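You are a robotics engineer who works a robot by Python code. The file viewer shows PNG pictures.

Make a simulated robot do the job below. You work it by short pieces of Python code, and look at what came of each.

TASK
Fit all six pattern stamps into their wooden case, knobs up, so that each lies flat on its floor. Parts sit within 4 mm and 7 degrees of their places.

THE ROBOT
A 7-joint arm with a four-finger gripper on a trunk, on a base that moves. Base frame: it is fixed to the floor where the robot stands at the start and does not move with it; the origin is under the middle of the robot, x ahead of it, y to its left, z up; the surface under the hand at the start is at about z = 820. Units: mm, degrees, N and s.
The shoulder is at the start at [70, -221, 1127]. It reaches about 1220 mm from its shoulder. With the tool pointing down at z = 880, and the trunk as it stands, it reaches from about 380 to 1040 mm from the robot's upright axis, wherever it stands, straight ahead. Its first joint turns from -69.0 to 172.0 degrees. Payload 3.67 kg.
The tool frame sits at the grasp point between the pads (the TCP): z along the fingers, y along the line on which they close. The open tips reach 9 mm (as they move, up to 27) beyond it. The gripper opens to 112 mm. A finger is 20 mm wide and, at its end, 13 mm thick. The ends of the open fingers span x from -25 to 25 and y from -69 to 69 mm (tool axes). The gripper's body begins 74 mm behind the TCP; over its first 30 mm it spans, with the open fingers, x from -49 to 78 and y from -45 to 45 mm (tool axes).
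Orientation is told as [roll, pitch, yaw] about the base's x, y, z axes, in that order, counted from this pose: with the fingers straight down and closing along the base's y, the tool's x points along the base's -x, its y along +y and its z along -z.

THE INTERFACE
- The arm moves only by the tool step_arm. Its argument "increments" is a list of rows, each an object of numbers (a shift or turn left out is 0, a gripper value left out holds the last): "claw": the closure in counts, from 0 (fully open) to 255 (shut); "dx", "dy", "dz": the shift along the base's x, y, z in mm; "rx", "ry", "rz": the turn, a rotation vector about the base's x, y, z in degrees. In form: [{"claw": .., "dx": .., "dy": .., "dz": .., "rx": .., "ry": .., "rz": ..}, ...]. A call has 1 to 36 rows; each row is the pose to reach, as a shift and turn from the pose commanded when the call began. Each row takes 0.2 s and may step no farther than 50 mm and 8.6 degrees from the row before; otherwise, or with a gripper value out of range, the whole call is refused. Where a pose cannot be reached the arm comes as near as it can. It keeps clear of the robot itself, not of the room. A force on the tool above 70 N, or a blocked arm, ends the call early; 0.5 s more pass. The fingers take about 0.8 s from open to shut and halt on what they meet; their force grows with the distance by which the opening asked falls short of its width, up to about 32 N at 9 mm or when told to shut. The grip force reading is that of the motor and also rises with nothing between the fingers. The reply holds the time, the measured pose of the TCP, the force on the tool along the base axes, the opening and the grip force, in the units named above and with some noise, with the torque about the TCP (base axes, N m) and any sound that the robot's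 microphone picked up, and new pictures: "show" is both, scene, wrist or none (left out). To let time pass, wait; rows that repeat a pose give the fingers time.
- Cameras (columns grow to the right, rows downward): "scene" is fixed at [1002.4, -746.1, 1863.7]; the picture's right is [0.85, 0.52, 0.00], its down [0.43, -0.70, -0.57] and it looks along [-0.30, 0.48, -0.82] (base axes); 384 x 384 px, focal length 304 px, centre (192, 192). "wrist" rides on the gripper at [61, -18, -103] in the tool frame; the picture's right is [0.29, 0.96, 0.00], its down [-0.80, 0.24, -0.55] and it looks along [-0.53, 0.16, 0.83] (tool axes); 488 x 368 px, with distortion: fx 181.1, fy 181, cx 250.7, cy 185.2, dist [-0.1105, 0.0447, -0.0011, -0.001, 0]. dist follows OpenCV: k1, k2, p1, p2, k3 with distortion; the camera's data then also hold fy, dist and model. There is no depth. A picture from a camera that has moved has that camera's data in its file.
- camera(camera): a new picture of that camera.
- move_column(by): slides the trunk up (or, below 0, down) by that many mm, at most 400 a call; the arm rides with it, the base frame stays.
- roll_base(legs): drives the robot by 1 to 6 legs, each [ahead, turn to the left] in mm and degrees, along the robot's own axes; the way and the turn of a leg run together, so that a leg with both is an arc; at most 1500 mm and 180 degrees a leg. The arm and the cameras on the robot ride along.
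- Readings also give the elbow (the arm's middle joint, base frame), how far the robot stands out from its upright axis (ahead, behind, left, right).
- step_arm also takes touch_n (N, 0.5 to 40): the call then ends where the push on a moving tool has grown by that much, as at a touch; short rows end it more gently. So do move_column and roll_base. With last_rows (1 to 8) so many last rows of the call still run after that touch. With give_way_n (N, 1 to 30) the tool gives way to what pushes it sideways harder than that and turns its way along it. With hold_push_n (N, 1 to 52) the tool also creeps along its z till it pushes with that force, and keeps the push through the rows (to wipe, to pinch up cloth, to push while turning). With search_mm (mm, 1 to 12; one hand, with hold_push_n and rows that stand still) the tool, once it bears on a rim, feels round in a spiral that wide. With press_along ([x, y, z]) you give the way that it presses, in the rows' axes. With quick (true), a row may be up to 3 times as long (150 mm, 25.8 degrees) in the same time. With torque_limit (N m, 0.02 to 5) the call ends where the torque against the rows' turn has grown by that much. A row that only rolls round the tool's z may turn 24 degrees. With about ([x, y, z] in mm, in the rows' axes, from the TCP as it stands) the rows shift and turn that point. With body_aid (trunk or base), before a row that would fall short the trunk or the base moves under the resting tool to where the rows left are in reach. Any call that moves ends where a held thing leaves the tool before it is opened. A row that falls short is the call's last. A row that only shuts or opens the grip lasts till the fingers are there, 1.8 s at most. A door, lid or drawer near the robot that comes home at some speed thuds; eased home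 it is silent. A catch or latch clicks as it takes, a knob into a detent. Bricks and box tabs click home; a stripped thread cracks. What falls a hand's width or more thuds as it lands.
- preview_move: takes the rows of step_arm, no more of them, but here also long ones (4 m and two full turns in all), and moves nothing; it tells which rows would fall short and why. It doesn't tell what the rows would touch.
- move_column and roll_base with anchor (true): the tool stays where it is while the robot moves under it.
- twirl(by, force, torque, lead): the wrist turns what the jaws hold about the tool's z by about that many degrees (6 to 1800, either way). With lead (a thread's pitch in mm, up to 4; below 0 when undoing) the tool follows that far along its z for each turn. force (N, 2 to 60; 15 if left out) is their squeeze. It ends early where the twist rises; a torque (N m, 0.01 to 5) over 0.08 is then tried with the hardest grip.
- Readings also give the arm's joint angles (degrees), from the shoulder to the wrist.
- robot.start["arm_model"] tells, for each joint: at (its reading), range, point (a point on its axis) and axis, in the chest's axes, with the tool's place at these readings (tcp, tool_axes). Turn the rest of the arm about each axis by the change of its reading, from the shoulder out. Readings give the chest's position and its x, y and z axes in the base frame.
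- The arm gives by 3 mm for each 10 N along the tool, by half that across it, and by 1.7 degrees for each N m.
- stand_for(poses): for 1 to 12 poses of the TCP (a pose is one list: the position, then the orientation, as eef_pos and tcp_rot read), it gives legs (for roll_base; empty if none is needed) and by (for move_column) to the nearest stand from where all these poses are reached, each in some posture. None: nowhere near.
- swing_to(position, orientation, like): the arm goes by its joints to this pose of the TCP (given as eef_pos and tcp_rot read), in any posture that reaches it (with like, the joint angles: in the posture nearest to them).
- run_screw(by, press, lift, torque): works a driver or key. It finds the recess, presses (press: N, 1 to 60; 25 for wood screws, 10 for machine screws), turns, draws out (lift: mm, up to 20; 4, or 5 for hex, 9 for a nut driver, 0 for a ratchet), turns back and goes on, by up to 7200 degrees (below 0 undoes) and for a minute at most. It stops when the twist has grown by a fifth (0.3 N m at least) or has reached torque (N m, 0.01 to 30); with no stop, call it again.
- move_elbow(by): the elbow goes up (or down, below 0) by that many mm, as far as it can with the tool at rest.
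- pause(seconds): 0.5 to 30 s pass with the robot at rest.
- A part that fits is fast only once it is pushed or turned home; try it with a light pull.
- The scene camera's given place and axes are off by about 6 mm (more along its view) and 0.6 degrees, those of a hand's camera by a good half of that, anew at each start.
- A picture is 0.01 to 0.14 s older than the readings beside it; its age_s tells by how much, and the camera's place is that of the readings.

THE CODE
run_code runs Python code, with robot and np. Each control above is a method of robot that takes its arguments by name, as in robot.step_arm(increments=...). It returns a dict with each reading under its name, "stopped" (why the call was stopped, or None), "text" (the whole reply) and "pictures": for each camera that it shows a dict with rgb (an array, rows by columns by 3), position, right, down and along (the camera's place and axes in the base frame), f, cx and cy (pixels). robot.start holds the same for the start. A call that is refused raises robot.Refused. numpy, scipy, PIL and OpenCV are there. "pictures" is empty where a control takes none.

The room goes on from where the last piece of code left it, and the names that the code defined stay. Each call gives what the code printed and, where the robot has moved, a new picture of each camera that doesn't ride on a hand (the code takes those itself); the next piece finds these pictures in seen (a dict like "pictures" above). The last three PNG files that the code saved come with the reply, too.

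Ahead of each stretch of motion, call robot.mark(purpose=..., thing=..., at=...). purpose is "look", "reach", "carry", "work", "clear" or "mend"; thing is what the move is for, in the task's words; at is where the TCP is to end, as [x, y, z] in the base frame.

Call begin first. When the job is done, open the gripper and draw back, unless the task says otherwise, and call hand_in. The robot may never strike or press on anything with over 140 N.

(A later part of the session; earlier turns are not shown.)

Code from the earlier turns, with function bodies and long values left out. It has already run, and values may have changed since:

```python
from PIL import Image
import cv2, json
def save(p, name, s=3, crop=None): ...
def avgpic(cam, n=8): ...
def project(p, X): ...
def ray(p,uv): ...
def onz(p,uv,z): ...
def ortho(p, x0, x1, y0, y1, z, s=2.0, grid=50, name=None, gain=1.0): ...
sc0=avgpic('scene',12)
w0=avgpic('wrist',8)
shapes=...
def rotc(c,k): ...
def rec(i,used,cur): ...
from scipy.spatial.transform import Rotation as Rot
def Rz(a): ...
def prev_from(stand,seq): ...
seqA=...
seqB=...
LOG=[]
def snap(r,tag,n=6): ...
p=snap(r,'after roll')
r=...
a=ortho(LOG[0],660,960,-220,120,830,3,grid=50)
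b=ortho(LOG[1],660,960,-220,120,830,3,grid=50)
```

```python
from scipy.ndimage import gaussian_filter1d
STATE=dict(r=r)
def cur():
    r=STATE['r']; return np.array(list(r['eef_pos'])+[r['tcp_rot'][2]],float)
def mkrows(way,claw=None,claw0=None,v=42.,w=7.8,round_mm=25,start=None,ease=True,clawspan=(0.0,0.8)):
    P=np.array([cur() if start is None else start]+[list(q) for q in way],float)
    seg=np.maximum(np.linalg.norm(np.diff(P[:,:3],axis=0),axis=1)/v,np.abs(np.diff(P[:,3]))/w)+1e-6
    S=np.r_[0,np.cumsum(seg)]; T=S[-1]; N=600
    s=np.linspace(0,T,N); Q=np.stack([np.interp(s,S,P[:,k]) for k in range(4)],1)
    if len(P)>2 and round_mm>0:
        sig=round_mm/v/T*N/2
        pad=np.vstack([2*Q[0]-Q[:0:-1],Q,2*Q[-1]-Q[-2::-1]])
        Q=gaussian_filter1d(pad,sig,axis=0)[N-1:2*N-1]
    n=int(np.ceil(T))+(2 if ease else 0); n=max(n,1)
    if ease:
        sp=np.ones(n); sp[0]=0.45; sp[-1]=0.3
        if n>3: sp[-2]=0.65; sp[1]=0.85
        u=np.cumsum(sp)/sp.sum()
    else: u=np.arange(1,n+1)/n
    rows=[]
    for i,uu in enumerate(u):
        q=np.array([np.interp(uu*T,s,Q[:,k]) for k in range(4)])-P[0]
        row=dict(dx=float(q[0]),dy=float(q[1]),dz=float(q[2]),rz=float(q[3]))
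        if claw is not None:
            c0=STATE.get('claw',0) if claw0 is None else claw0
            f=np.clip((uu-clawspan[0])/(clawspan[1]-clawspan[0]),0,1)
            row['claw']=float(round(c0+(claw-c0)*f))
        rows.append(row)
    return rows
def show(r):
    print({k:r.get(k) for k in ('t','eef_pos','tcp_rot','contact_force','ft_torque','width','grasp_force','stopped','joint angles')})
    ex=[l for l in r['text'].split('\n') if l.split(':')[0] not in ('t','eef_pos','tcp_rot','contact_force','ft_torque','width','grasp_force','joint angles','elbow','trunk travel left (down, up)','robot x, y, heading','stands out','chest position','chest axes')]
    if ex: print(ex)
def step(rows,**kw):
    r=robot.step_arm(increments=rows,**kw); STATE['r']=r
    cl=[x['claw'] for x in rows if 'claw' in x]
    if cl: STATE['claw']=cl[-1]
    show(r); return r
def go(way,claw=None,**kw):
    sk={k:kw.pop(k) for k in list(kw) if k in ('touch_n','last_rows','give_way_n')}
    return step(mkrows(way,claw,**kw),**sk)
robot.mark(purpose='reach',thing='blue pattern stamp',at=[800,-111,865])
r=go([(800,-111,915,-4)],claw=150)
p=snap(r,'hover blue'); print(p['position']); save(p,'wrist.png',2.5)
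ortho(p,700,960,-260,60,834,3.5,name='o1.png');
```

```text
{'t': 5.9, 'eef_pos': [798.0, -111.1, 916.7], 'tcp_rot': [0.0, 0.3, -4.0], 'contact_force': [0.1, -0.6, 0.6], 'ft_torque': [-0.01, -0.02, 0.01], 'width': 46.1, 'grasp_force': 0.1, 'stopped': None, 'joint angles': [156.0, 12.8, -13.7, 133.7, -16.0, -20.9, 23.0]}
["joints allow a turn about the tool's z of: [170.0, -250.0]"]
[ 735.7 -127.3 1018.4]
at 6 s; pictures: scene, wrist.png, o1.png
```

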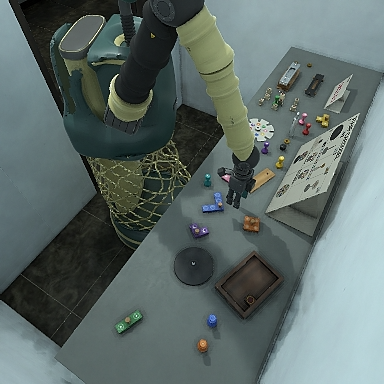

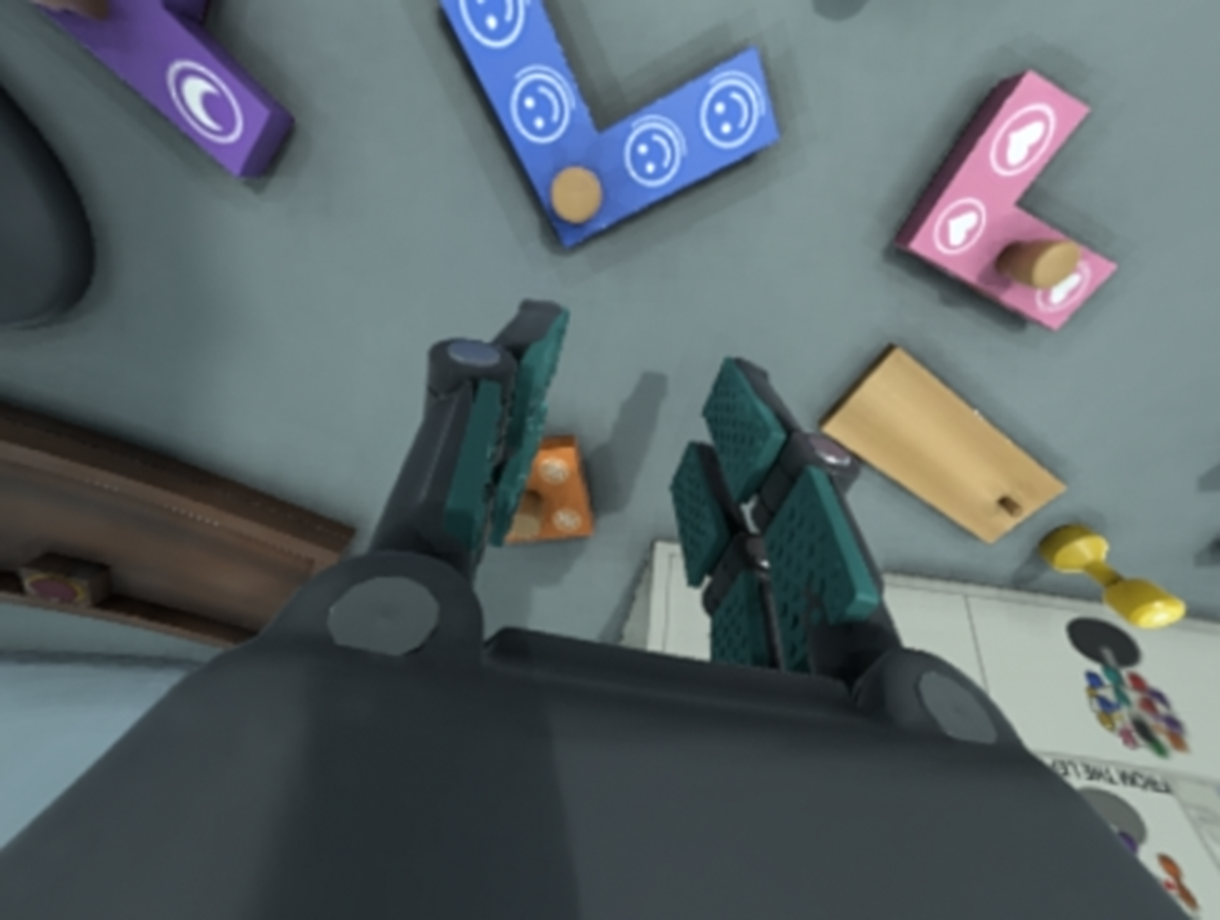

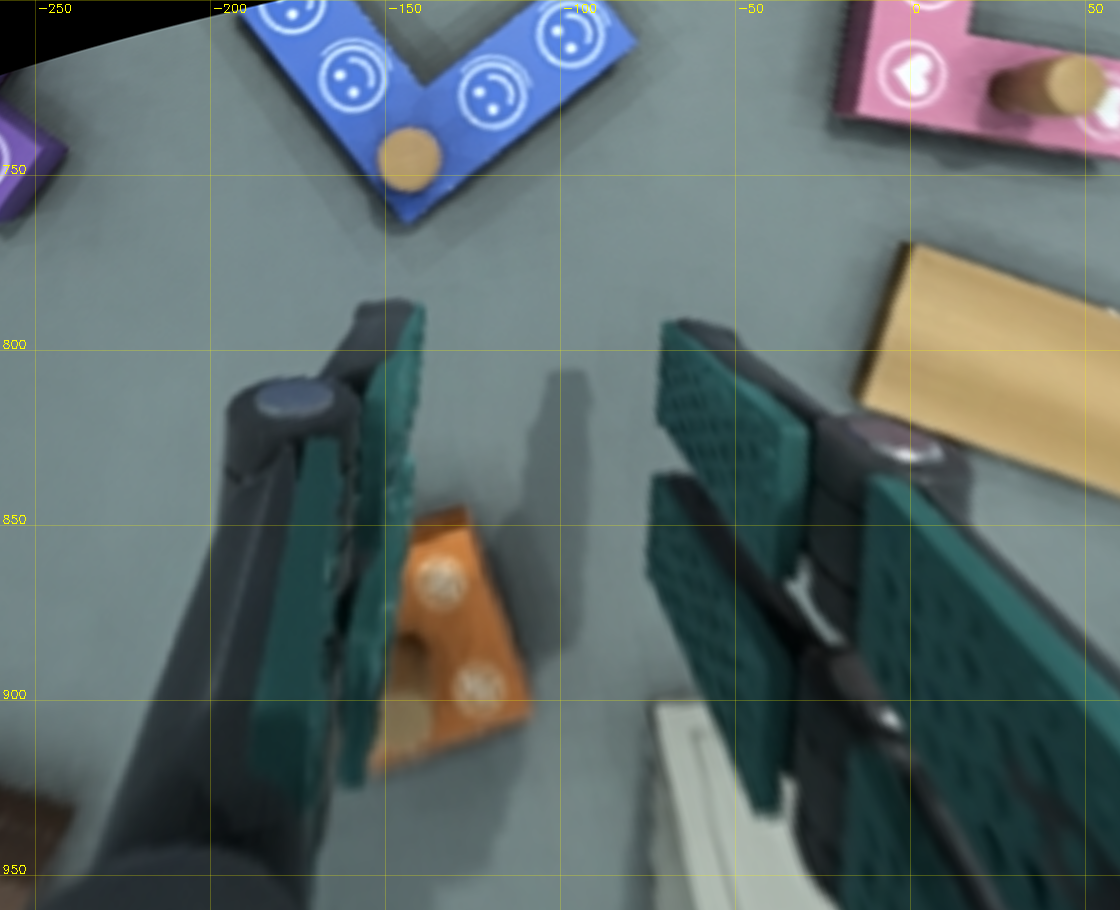

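```python
sc1=avgpic('scene',12)
a=ortho(sc0,560,1100,-760,140,830,1.4,gain=1.3); b=ortho(sc1,560,1100,-760,140,830,1.4,gain=1.3)
Image.fromarray(b).save('o1.png')
d=np.abs(sc1['rgb'].astype(int)-sc0['rgb']).max(2); save(np.dstack([np.clip(d*3,0,255).astype(np.uint8)]*3),'o2.png',3)
q=avgpic('wrist',6); print(np.abs(q['rgb'].astype(int)-p['rgb']).max(2).max(), (np.abs(q['rgb'].astype(int)-p['rgb']).max(2)>25).sum())
save(q,'o3.png',6,crop=(160,0,340,120))
```

```text
5 0
at 6 s; pictures: o1.png, o2.png, o3.png
```

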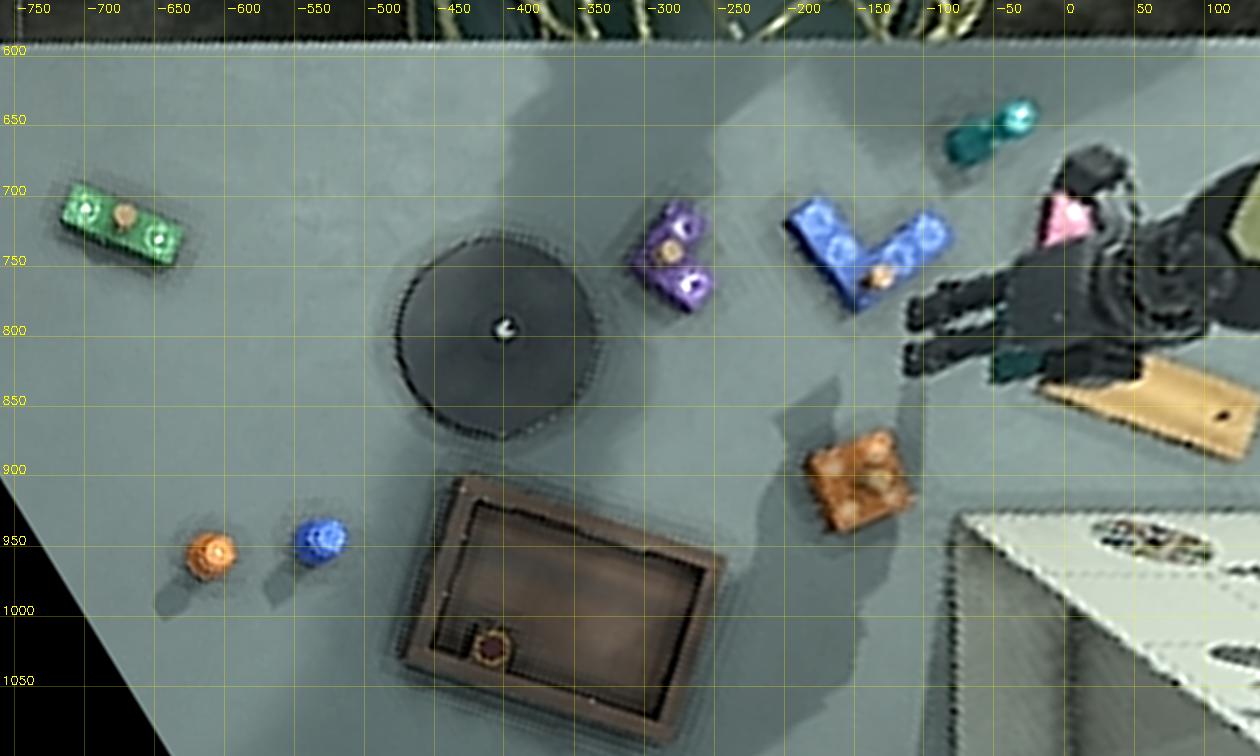

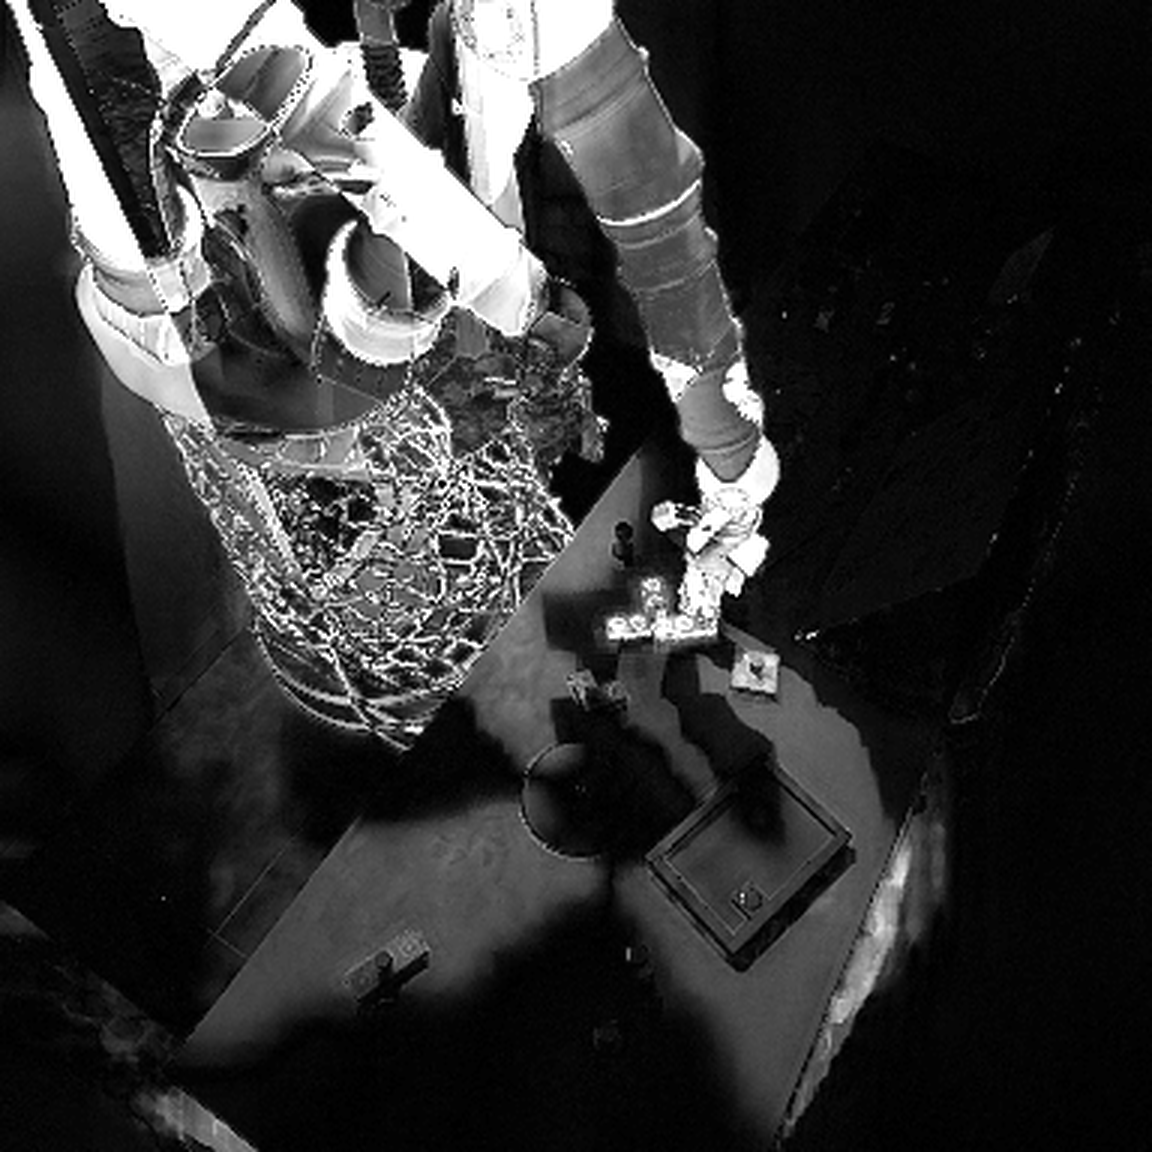

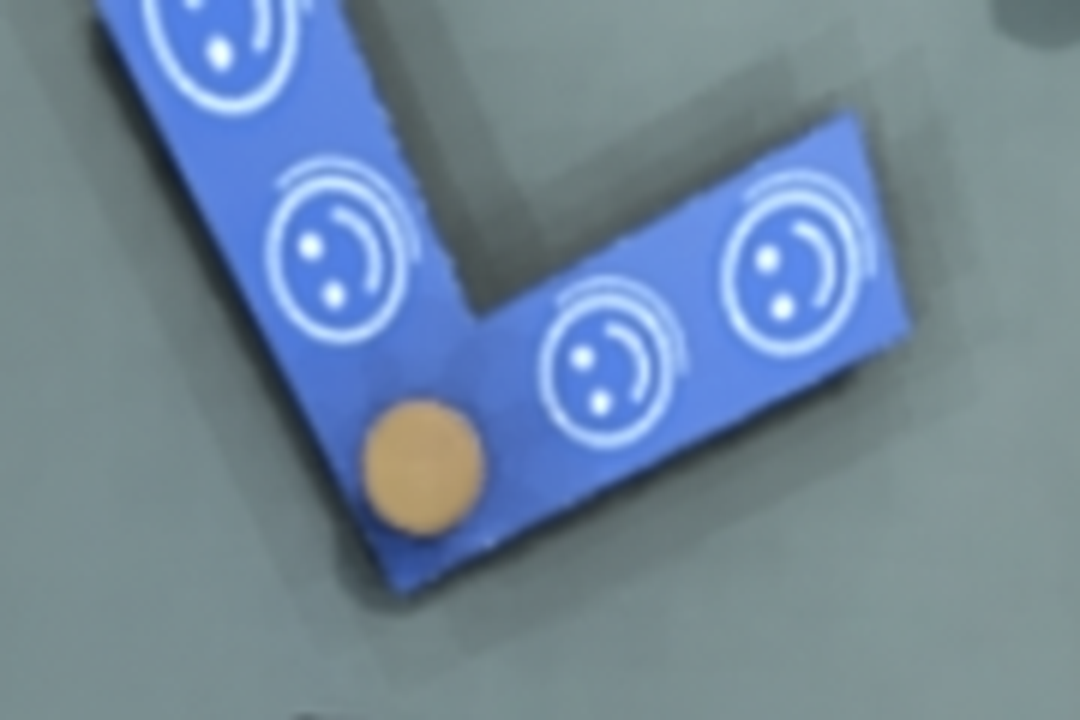

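```python
from scipy.ndimage import map_coordinates
from scipy.optimize import least_squares
HUE={'blue':112,'purple':133,'pink':165,'orange':12,'green':68,'yellow':26}
G=dict(P=28.2,e=0.8,ztop=834.,rr=9.3,kr=8.,kh=22.,cw=np.zeros(3),ct=np.zeros(3))
def corr(p,cw=None,ct=None,dp=None,dw=None):
    cw=G['cw'] if cw is None else cw; ct=G['ct'] if ct is None else ct
    R=np.stack([p['right'],p['down'],p['along']],1); U,_,Vt=np.linalg.svd(R); R=U@Vt
    pos=p['position']+R@ct; R=R@Rot.from_rotvec(np.radians(cw)).as_matrix()
    if dp is not None: pos=pos+dp
    if dw is not None: R=Rot.from_rotvec(np.radians(dw)).as_matrix()@R
    q=dict(p); q['position']=pos; q['right'],q['down'],q['along']=R.T; return q
def stamp_pts(n,g):
    P,e=g['P'],g['e']; cells=shapes[n]; X=[];T=[];N=[];K=[]
    for c in cells:
        c=np.array(c,float)
        for d in ((1,0),(-1,0),(0,1),(0,-1)):
            if any(np.allclose(c+d,o) for o in cells): continue
            d=np.array(d,float); t=np.array([-d[1],d[0]])
            for s in np.linspace(-.36,.36,7):
                X.append([*(c*P+d*(P/2-e)+t*s*P),0]); T.append([*t,0]); N.append([*d,0]); K.append(0)
        if n!='orange' and np.abs(c).sum()>0:
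            for a in np.linspace(0,2*np.pi,16,endpoint=False):
                d=np.array([np.cos(a),np.sin(a)]); X.append([*(c*P+d*g['rr']),0]); T.append([-d[1],d[0],0]); N.append([*d,0]); K.append(1)
    for a in np.linspace(0,2*np.pi,16,endpoint=False):
        d=np.array([np.cos(a),np.sin(a)]); X.append([*(d*g['kr']),g['kh']]); T.append([-d[1],d[0],0]); N.append([*d,0]); K.append(2)
    return np.array(X),np.array(T),np.array(N),np.array(K)
def prof(p,uv,n,ss,t=None):
    im=p['rgb'].astype(float); out=0
    t=np.stack([-n[:,1],n[:,0]],1)
    for o in (-.7,0,.7):
        q=uv[:,None]+n[:,None]*ss[None,:,None]+o*t[:,None]-0.5
        out=out+np.stack([map_coordinates(im[...,c],[q[...,1],q[...,0]],order=3 ,mode='nearest',prefilter=True) for c in range(3)],-1)/3
    return out
def hsv(c): return cv2.cvtColor(np.clip(c,0,255).astype(np.uint8)[None],cv2.COLOR_RGB2HSV)[0].astype(float)
def ishue(c,h,tol=12,smin=45):
    v=hsv(c); return (np.abs((v[:,0]-h+90)%180-90)<tol)&(v[:,1]>smin)&(v[:,2]>45)
def imgnormal(q,X,T,N):
    uv=project(q,X); t=project(q,X+T*.2)-uv; t/=np.linalg.norm(t,axis=1,keepdims=True)
    n=np.stack([-t[:,1],t[:,0]],1); sg=np.sign(((project(q,X+N*.2)-uv)*n).sum(1)); n*=sg[:,None]
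    sc=np.abs(((project(q,X+N*.2)-uv)*n).sum(1))/.2
    H,W=q['rgb'].shape[:2]
    d=X-q['position']; ok=(uv[:,0]>3)&(uv[:,0]<W-3)&(uv[:,1]>3)&(uv[:,1]<H-3)&((d@q['along'])/np.linalg.norm(d,axis=1)>0.42)
    return uv,n,ok,sc
def meas_stamp(q,n,X,T,N,K,rng):
    uv,nn,ok,sc=imgnormal(q,X,T,N); h=.1; ss=np.arange(-rng-2.5,rng+2.5+1e-6,h)
    uv=np.where(ok[:,None],uv,50.); nn=np.nan_to_num(nn)
    pr=prof(q,uv,nn,ss); gr=np.linalg.norm(gaussian_filter1d(pr,4,axis=1,order=1),axis=2)/h
    wh=gaussian_filter1d(pr.min(2),3,axis=1)
    sco=np.where((K==1)[:,None],wh-wh.min(1,keepdims=True),gr)
    win=np.abs(ss)<=rng; s2=np.where(win,sco*np.exp(-.5*(ss/(rng*1.3))**2),-1); j=s2.argmax(1); I=np.arange(len(j))
    for _ in range(8):
        j=np.clip(j+(sco[I,np.clip(j+1,0,len(ss)-1)]>sco[I,j])-1*(sco[I,np.clip(j-1,0,len(ss)-1)]>sco[I,j]),20,len(ss)-21)
    ok&=(np.abs(ss[j])<rng)&(sco[I,j]>np.where(K==1,25,9))
    cin=pr[I,j-16]; cout=pr[I,j+16]
    ok&=np.where(K==0,ishue(cin,HUE[n])&(hsv(cin)[:,2]>70),True)
    ok&=np.where(K==1,ishue(cin,HUE[n],14,25)&ishue(cout,HUE[n],14,25),True)
    ok&=np.where(K==2,ishue(cin,19,8,45)&(hsv(cin)[:,2]>90),True)
    return uv+nn*ss[j][:,None],nn,ok
def place(X,pose,z): return X@Rz(pose[2]).T+np.array([pose[0],pose[1],z])
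def overlay(q,items,name,s=3,crop=None):
    im=np.array(Image.fromarray(q['rgb']).resize((q['rgb'].shape[1]*s,q['rgb'].shape[0]*s),Image.BICUBIC))
    for uv,col in items:
        for u in uv:
            if np.all(np.abs(u)<2000): cv2.circle(im,(int(round((u[0]*s-.5)*8)),int(round((u[1]*s-.5)*8))),10,col,-1,cv2.LINE_AA,3)
    if crop: im=im[crop[1]*s:crop[3]*s,crop[0]*s:crop[2]*s]
    Image.fromarray(im).save(name)
def fit_stamp(p,n,pose,z=None,freez=False,rngs=(6,4,2.5,1.5,1.5),verbose=True,q=None):
    q=corr(p) if q is None else q; X,T,N,K=stamp_pts(n,G); v=np.r_[pose,G['ztop'] if z is None else z].astype(float); z0=v[3]
    for rng in rngs:
        R=Rz(v[2]); m,nn,ok=meas_stamp(q,n,place(X,v,v[3]),T@R.T,N@R.T,K,rng)
        f=lambda w: np.r_[((project(q,place(X[ok],w,w[3]))-m[ok])*nn[ok]).sum(1),(w[3]-z0)*(0.01 if freez else 100)]
        so=least_squares(f,v,loss='cauchy',f_scale=max(.3,rng/6)); v=so.x
    res=so.fun[:-1]
    if verbose: print(n,p.get('tag'),v.round(2),'n',[int((ok&(K==k)).sum()) for k in range(3)],'mad',np.median(np.abs(res)).round(2))
    return v,(project(q,place(X,v,v[3])),m[ok])
OBJ={'blue0':('blue',[799,-110,131]),'blue':('blue',[745,-142,130]),'pink':('pink',[725,27,-8]),'orange':('orange',[888,-146,18]),'purple':('purple',[728,-291,51])}
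OBS=[(0,'blue0'),(0,'pink'),(0,'orange'),(0,'purple'),(1,'pink'),(1,'orange'),(1,'blue0'),(2,'blue'),(2,'pink'),(2,'purple'),(2,'orange')]
it={0:[],1:[],2:[]}
for i,o in OBS:
    v,(a,b)=fit_stamp(LOG[i],OBJ[o][0],OBJ[o][1],rngs=(3,2.5,2,1.5,1.5)); it[i]+=[(a,(255,0,0)),(b,(0,255,0))]
overlay(LOG[2],it[2],'o1.png',3,crop=(0,0,488,250)); overlay(LOG[0],it[0],'o2.png',6,crop=(160,120,350,245))
```

```text
blue start [ 799.61 -111.32  130.09  834.  ] n [80, 64, 16] mad 0.3
pink start [728.4   26.81 -10.5  834.  ] n [47, 17, 12] mad 0.29
orange start [ 888.89 -144.14   20.4   834.  ] n [56, 0, 16] mad 0.3
purple start [ 730.04 -290.36   51.44  834.  ] n [50, 15, 16] mad 0.39
pink after roll [728.75  27.97  -9.19 834.  ] n [45, 22, 15] mad 0.39
orange after roll [ 887.68 -144.24   20.06  834.  ] n [56, 0, 15] mad 0.49
blue after roll [ 798.7  -109.9   130.11  834.  ] n [24, 10, 0] mad 0.2
blue hover blue [ 744.48 -141.15  128.31  834.  ] n [68, 55, 16] mad 0.59
pink hover blue [725.53  27.98  -9.51 834.  ] n [68, 42, 13] mad 0.5
purple hover blue [ 729.34 -289.51   54.06  834.  ] n [26, 14, 0] mad 0.26
orange hover blue [ 886.52 -142.62   21.    834.  ] n [32, 0, 13] mad 0.38
at 6 s; pictures: o1.png, o2.png
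```

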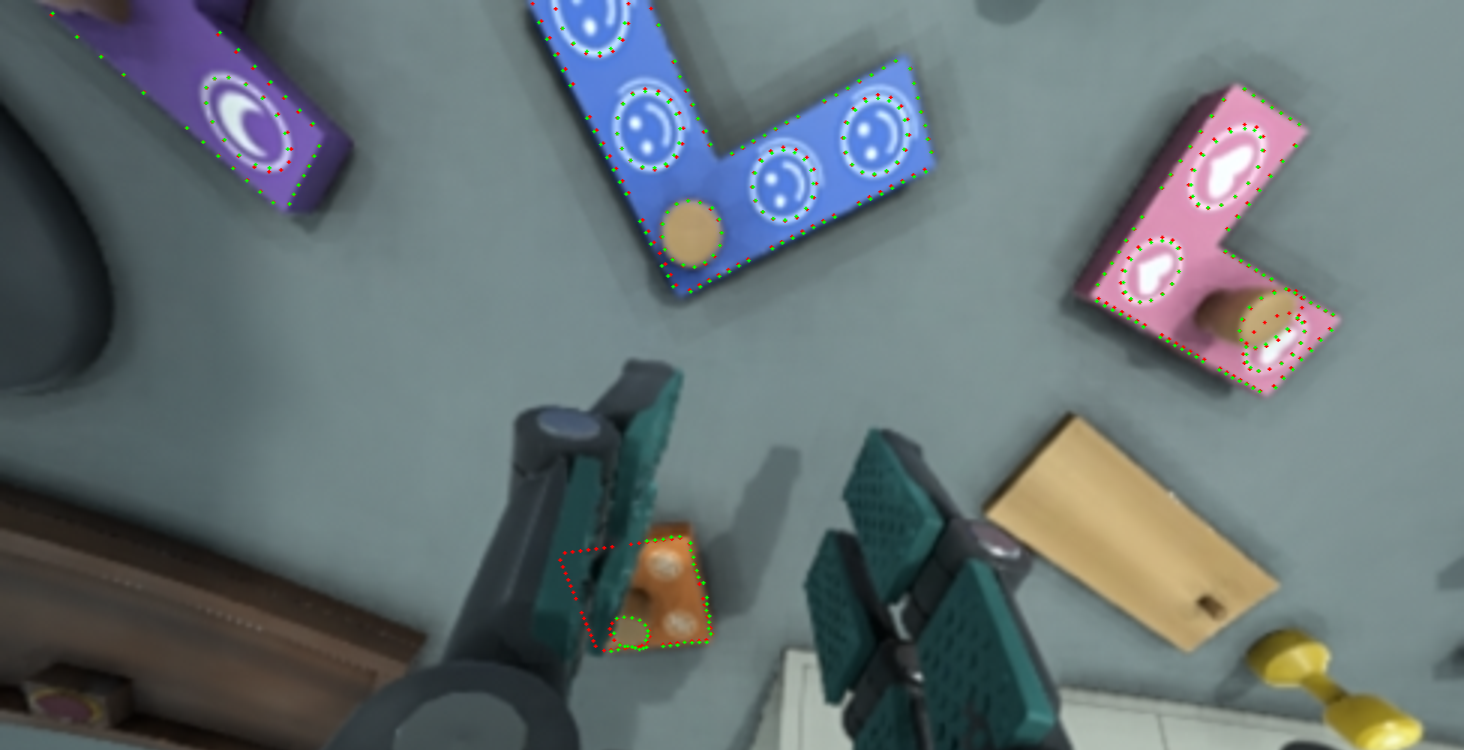

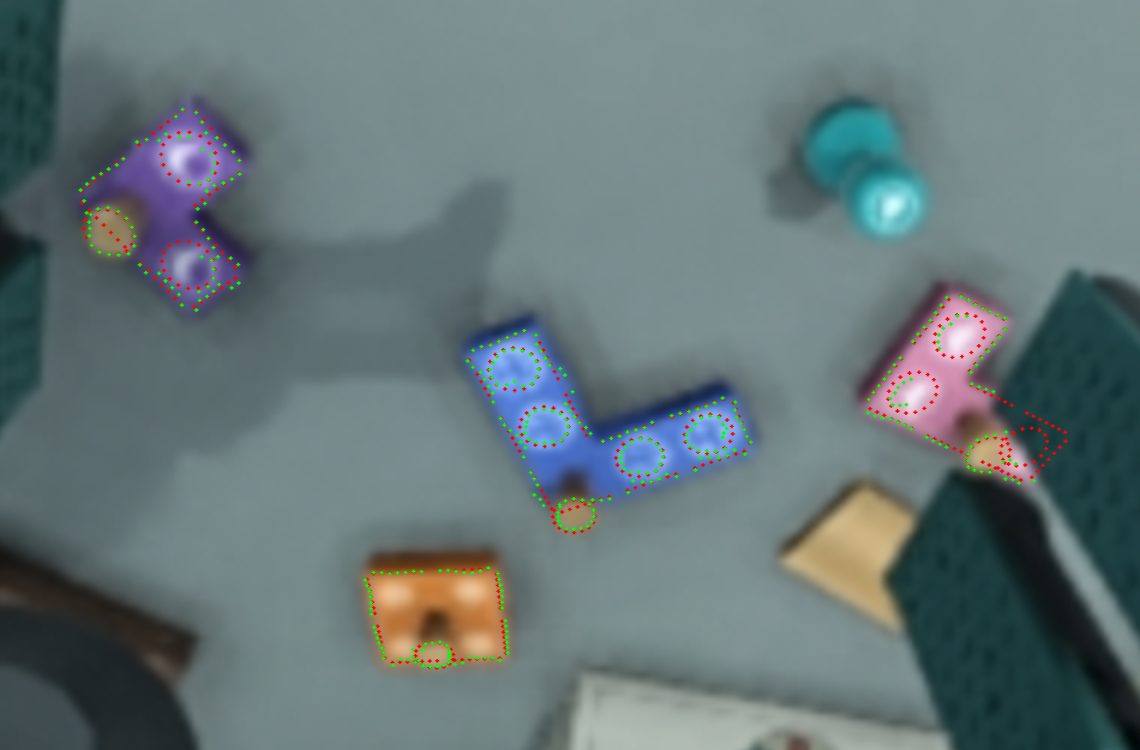

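```python
OBJ={'blue0':['blue',[799,-110.5,130]],'blue':['blue',[744.5,-141,128.5]],'pink':['pink',[727,27.5,-9.5]],'orange':['orange',[888,-144,20]],'purple':['purple',[729.5,-290,52]]}
DP={}
def bundle(OBS,iters=3,sp=0.7,sw=0.08,rng=1.6):
    gk=['P','e','ztop','rr','kr','kh']; objs=sorted({o for _,o in OBS}); pics=sorted({i for i,_ in OBS})
    def unpack(x):
        g=dict(zip(gk,x[:6])); g['cw']=x[6:9]; g['ct']=x[9:12]; k=12
        po={o:x[k+3*a:k+3*a+3] for a,o in enumerate(objs)}; k+=3*len(objs)
        dp={i:x[k+6*a:k+6*a+6] for a,i in enumerate(pics)}
        return g,po,dp
    x=np.r_[[G[k] for k in gk],G['cw'],G['ct'],np.concatenate([OBJ[o][1] for o in objs]),np.concatenate([DP.get(i,np.zeros(6)) for i in pics])]
    for itn in range(iters):
        g,po,dp=unpack(x); M=[]
        for i,o in OBS:
            n=OBJ[o][0]; q=corr(LOG[i],g['cw'],g['ct'],dp[i][:3],dp[i][3:]); X,T,N,K=stamp_pts(n,g); R=Rz(po[o][2])
            M.append(meas_stamp(q,n,place(X,po[o],g['ztop']),T@R.T,N@R.T,K,rng))
        def f(x):
            g,po,dp=unpack(x); out=[]; Q={i:corr(LOG[i],g['cw'],g['ct'],dp[i][:3],dp[i][3:]) for i in pics}; XS={n:stamp_pts(n,g)[0] for n in {OBJ[o][0] for o in objs}}
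            for (i,o),(m,nn,ok) in zip(OBS,M):
                e=((project(Q[i],place(XS[OBJ[o][0]][ok],po[o],g['ztop']))-m[ok])*nn[ok]).sum(1)/.3
                out.append(np.sign(e)*np.sqrt(np.log1p(e*e))*.6)
            out+= [g['cw']/.3,g['ct']/2.5]+[np.r_[dp[i][:3]/sp,dp[i][3:]/sw] for i in pics]
            return np.concatenate(out)
        so=least_squares(f,x,max_nfev=15); x=so.x
    g,po,dp=unpack(x); C=np.sqrt(np.diag(np.linalg.inv(so.jac.T@so.jac)))
    G.update(g); DP.update(dp)
    for o in objs: OBJ[o][1]=list(po[o])
    print({k:np.round(v,2) for k,v in g.items()},'sd',C[:12].round(2)); print({o:np.round(v,2) for o,v in po.items()}); print({i:v.round(2) for i,v in dp.items()})
import time; t=time.time(); bundle(OBS); print(time.time()-t)
it=[]
for i,o in OBS:
    v,(a,b)=fit_stamp(LOG[i],OBJ[o][0],OBJ[o][1],rngs=(2,1.5,1.5),freez=True)
    if i==2: it+=[(a,(255,0,0)),(b,(0,255,0))]
overlay(LOG[2],it,'o1.png',5,crop=(170,0,460,140))
```

```text
{'P': np.float64(28.13), 'e': np.float64(0.41), 'ztop': np.float64(835.4), 'rr': np.float64(8.74), 'kr': np.float64(7.67), 'kh': np.float64(20.49), 'cw': array([0.29, 0.23, 0.08]), 'ct': array([1.33, 0.71, 0.43])} sd [0.1  0.05 2.69 0.05 0.09 0.21 0.11 0.12 0.16 1.97 2.15 2.36]
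{'blue': array([ 744.56, -139.76,  128.1 ]), 'blue0': array([ 796.38, -108.33,  130.18]), 'orange': array([ 884.98, -141.28,   20.22]), 'pink': array([725.63,  29.32,  -9.35]), 'purple': array([ 728.38, -286.5 ,   53.22])}
{0: array([-0.16,  0.27,  0.24,  0.02, -0.01,  0.02]), 1: array([-0.24, -0.01, -0.24,  0.01,  0.03,  0.02]), 2: array([ 0.4 , -0.26, -0.  , -0.03,  0.01, -0.03])}
25.72400736808777
blue start [ 798.95 -108.02  130.08  831.49] n [79, 64, 16] mad 0.21
pink start [725.42  28.    -9.99 836.18] n [47, 15, 12] mad 0.13
orange start [ 882.18 -142.1    20.47  838.04] n [56, 0, 16] mad 0.18
purple start [ 729.09 -287.51   52.56  833.42] n [48, 14, 16] mad 0.32
pink after roll [726.25  29.34  -9.34 837.06] n [44, 21, 14] mad 0.19
orange after roll [ 885.   -140.77   20.06  836.71] n [56, 0, 14] mad 0.1
blue after roll [ 796.68 -108.81  130.15  834.37] n [23, 8, 0] mad 0.09
blue hover blue [ 744.2  -139.39  128.14  835.3 ] n [69, 55, 16] mad 0.1
pink hover blue [725.19  29.66  -9.29 835.51] n [68, 42, 15] mad 0.11
purple hover blue [ 728.24 -286.34   53.55  835.17] n [25, 16, 0] mad 0.12
orange hover blue [ 883.83 -140.88   20.59  836.51] n [32, 0, 14] mad 0.19
at 6 s; pictures: o1.png
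```

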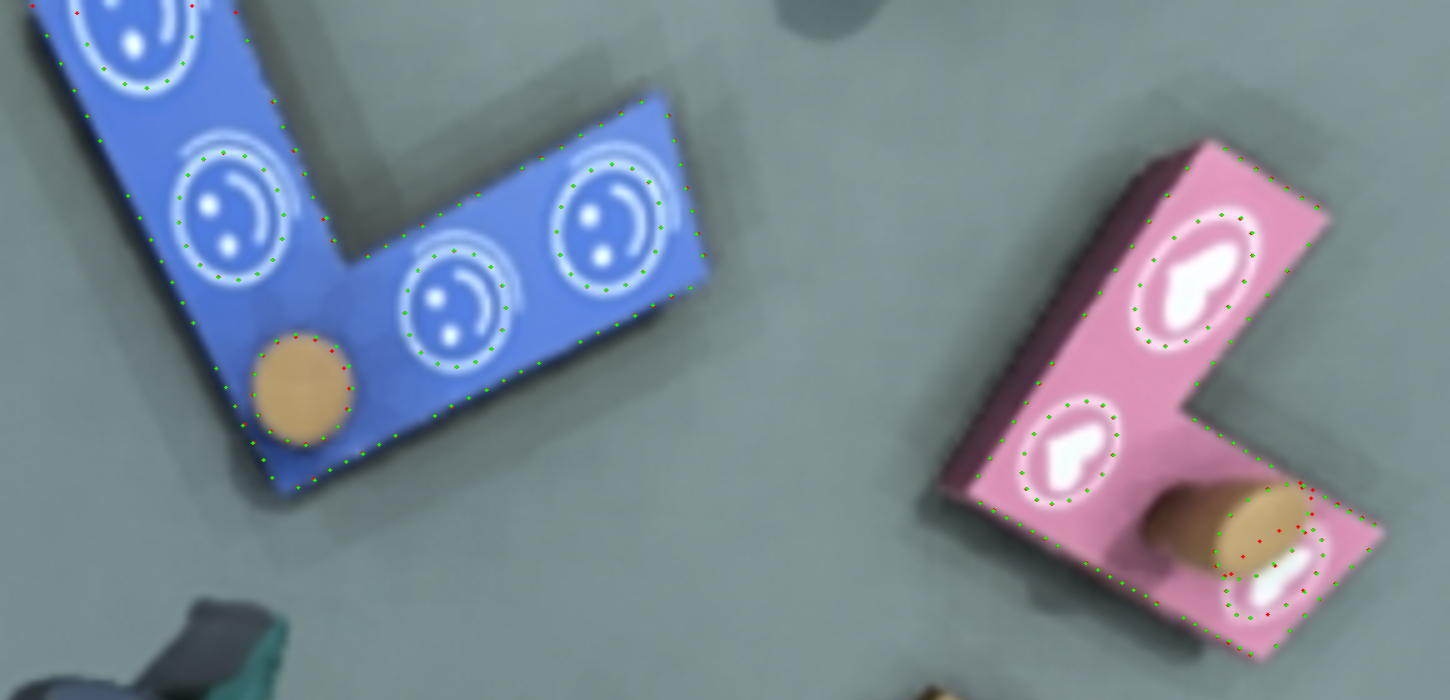

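```python
def zoom(p,crop,s,gain=1.6,gridstep=10):
    a=p['rgb'][crop[1]:crop[3],crop[0]:crop[2]]
    im=np.array(Image.fromarray(a).resize((a.shape[1]*s,a.shape[0]*s),Image.BICUBIC)); im=(255*(np.clip(im/255.*gain,0,1))**0.8).astype(np.uint8)
    return im
Image.fromarray(np.hstack([zoom(LOG[0],(130,100,190,220),9),zoom(LOG[0],(295,150,385,270),9)])).save('o1.png')
Image.fromarray(zoom(LOG[2],(190,110,330,230),9)).save('o2.png')
```

```text
at 6 s; pictures: o1.png, o2.png
```

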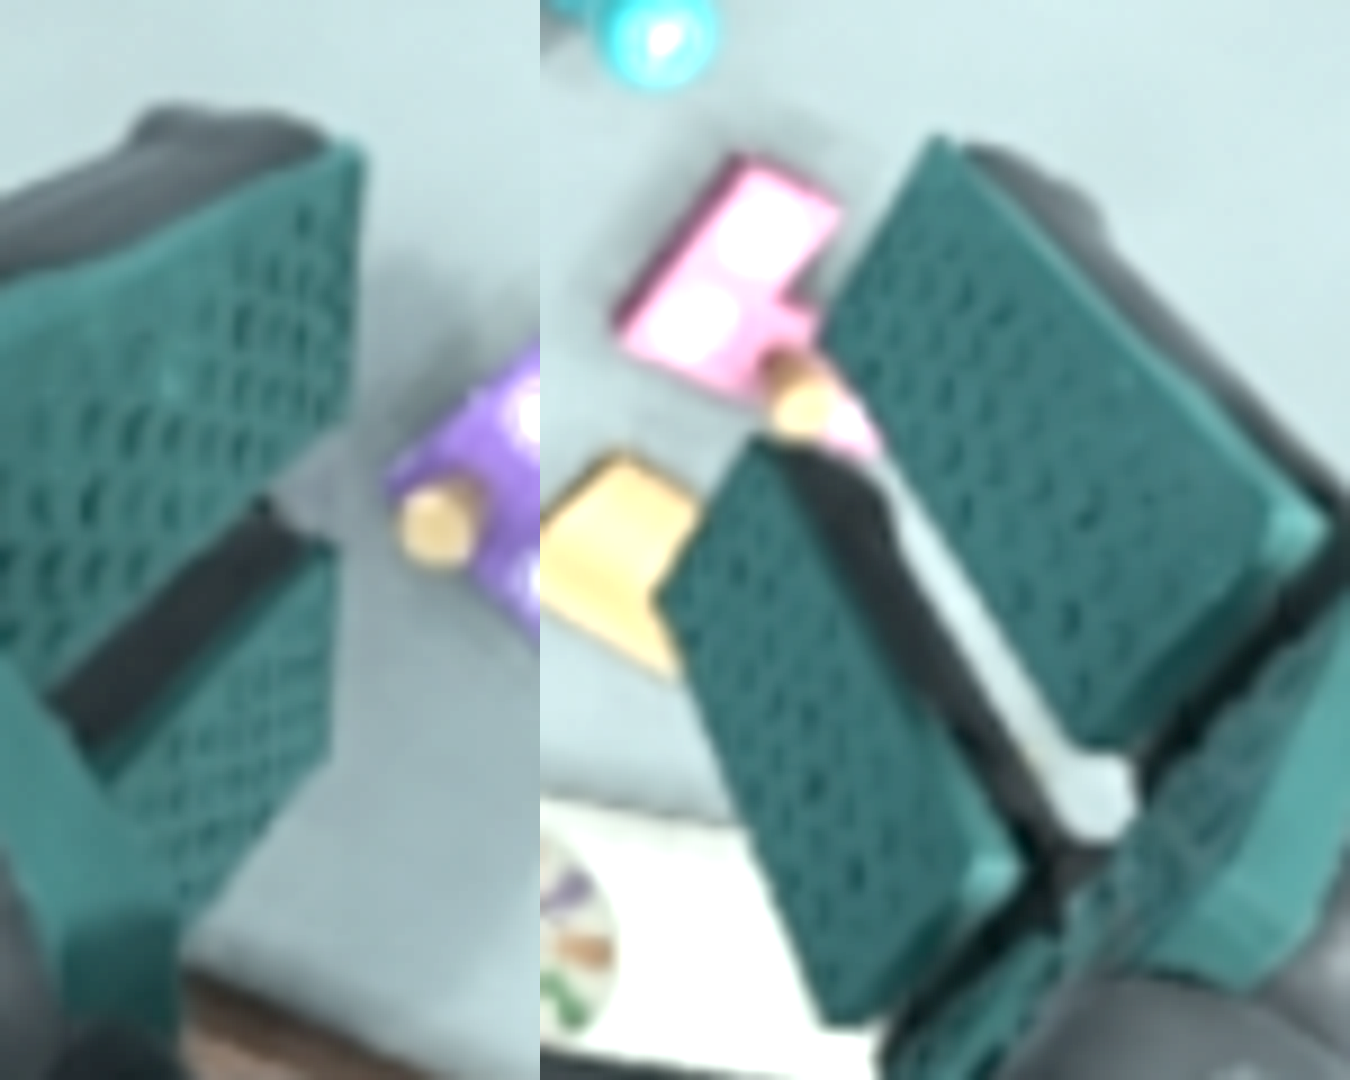

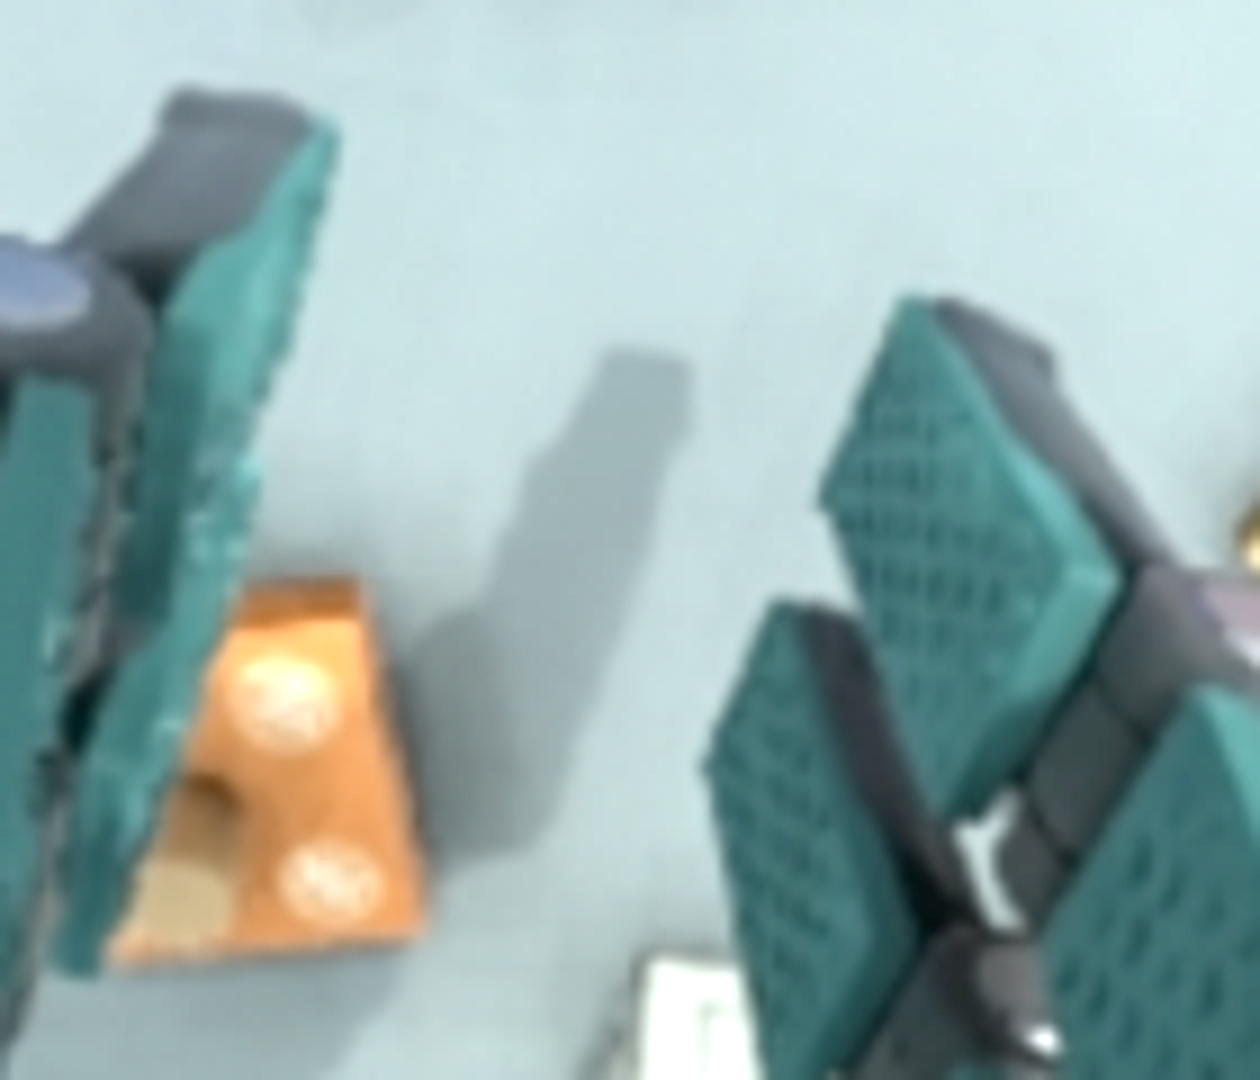

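```python
def toolR(rot): return Rot.from_euler('xyz',rot,degrees=True).as_matrix()@np.diag([-1.,1,-1])
q=corr(LOG[0]); Rt=toolR(LOG[0]['rot'])
camT=dict(q); 
for k in ('right','down','along'): camT[k]=Rt.T@q[k]
L=lambda u,v:(130+u/9,100+v/9); Rr=lambda u,v:(295+(u-540)/9,150+v/9); Z=lambda u,v:(190+u/9,110+v/9)
pts=[(L(368,146),0,-1,'a'),(L(352,425),0,-1,'b'),(L(339,545),0,-1,'-b'),(L(331,762),0,-1,'-a'),
     (Rr(933,133),0,1,'a'),(Rr(814,338),0,1,'b'),(Rr(752,436),0,1,'-b'),(Rr(650,600),0,1,'-a'),
     (Z(342,124),1,-1,'a'),(Z(900,295),1,1,'a'),(Z(815,502),1,1,'b'),(Z(771,601),1,1,'-b'),(Z(701,770),1,1,'-a')]
def f(x):
    c=dict(camT); c['position']=x[:3]; a,b,z1,dw=x[3:7]; out=[]
    for uv,k,sg,nm in pts:
        X=[{'a':a,'b':b,'-b':-b,'-a':-a}[nm],sg*([112.1,46.1][k]/2+dw),[9,z1][k]]
        out+=list(project(c,X)-uv)
    return np.r_[out,dw*2]
so=least_squares(f,[61,-18,-103,25,5,25,0]); print(so.x.round(2)); print(so.fun.round(2))
for p_ in LOG: 
    R=toolR(p_['rot']); print(p_['tag'],(R.T@(p_['position']-p_['eef'])).round(2),(R.T@(corr(p_)['position']-p_['eef'])).round(2))
```

```text
[ 6.002e+01 -1.831e+01 -9.928e+01  2.485e+01  5.120e+00  2.593e+01
  1.000e-02]
[ 0.04 -0.04 -0.34 -0.58  0.25 -0.   -0.11 -0.48  0.26  0.48 -0.52  0.48
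 -0.23  0.16 -0.46  0.15  0.41  0.19  0.6  -0.17  0.03  0.02  0.19 -0.12
 -0.29 -0.05  0.02]
start [  62.8  -21.7 -103.7] [  62.39  -20.19 -103.74]
after roll [  61.95  -18.63 -104.  ] [  61.54  -17.12 -104.04]
hover blue [  61.55  -20.51 -101.38] [  61.14  -19.   -101.42]
at 6 s; pictures: none, as the robot has not moved
```

```python
CT=np.array([60.0,-18.3,-99.3])
Rn=toolR(LOG[0]['rot']).T@np.stack([LOG[0][k] for k in ('right','down','along')],1); U,_,Vt=np.linalg.svd(Rn); Rn=U@Vt
ct0=Rn.T@(CT-np.array([62.1,-20.3,-103.0])); print(ct0)
sh=Rn@(ct0-G['ct']); G['ct']=ct0.copy(); G['ztop']-=sh[2]; print(G['ztop'])
def tcp_of(p,q=None):
    R=np.stack([p[k] for k in ('right','down','along')],1); U,_,Vt=np.linalg.svd(R); Rt=U@Vt@Rn.T
    q=corr(p) if q is None else q
    return q['position']-Rt@CT, Rot.from_matrix(Rt@np.diag([-1.,1,-1])).as_euler('xyz',degrees=True), Rt
for p_ in LOG: print(p_['eef'],p_['rot'],[a.round(2) for a in tcp_of(p_)[:2]])
for i,o in OBS:
    v,_=fit_stamp(LOG[i],OBJ[o][0],OBJ[o][1],rngs=(3,2,1.5,1.5))
    if i==2: OBJ[o][1]=list(v[:3])
Image.fromarray(zoom(LOG[2],(0,150,160,270),8,gain=2.2)).save('o1.png')
ortho(corr(LOG[2]),860,1110,-520,-200,836,4,name='o2.png',gain=2);
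```

```text
[1.31062974 0.10186513 4.51352115]
831.6680589268677
[ 610.8 -177.  1066.5] [0. 0. 0.] [array([ 610.1, -178.4, 1067.2]), array([0., 0., 0.])]
[ 825.1   97.7 1068.2] [ 0.   0.  21.8] [array([ 824.6 ,   99.33, 1069.2 ]), array([1.00e-02, 0.00e+00, 2.18e+01])]
[ 798.  -111.1  916.7] [ 0.   0.3 -4. ] [array([ 798.53, -111.19,  915.1 ]), array([ 0.11,  0.31, -4.03])]
blue start [ 798.07 -108.49  130.1   831.67] n [78, 64, 16] mad 0.2
pink start [727.47  28.96  -9.98 831.67] n [47, 15, 12] mad 0.11
orange start [ 886.49 -141.13   20.5   831.67] n [56, 0, 16] mad 0.19
purple start [ 729.74 -286.55   52.54  831.67] n [47, 14, 16] mad 0.32
pink after roll [727.44  30.32  -9.25 831.67] n [44, 22, 14] mad 0.2
orange after roll [ 886.78 -140.49   20.12  831.67] n [56, 0, 14] mad 0.11
blue after roll [ 797.95 -107.23  130.13  831.67] n [23, 8, 0] mad 0.1
blue hover blue [ 745.91 -139.01  128.14  831.67] n [69, 55, 16] mad 0.1
pink hover blue [726.87  30.11  -9.3  831.67] n [68, 42, 15] mad 0.1
purple hover blue [ 729.91 -285.78   53.52  831.67] n [25, 16, 0] mad 0.11
orange hover blue [ 886.42 -140.45   20.72  831.67] n [32, 0, 14] mad 0.2
at 6 s; pictures: o1.png, o2.png
```

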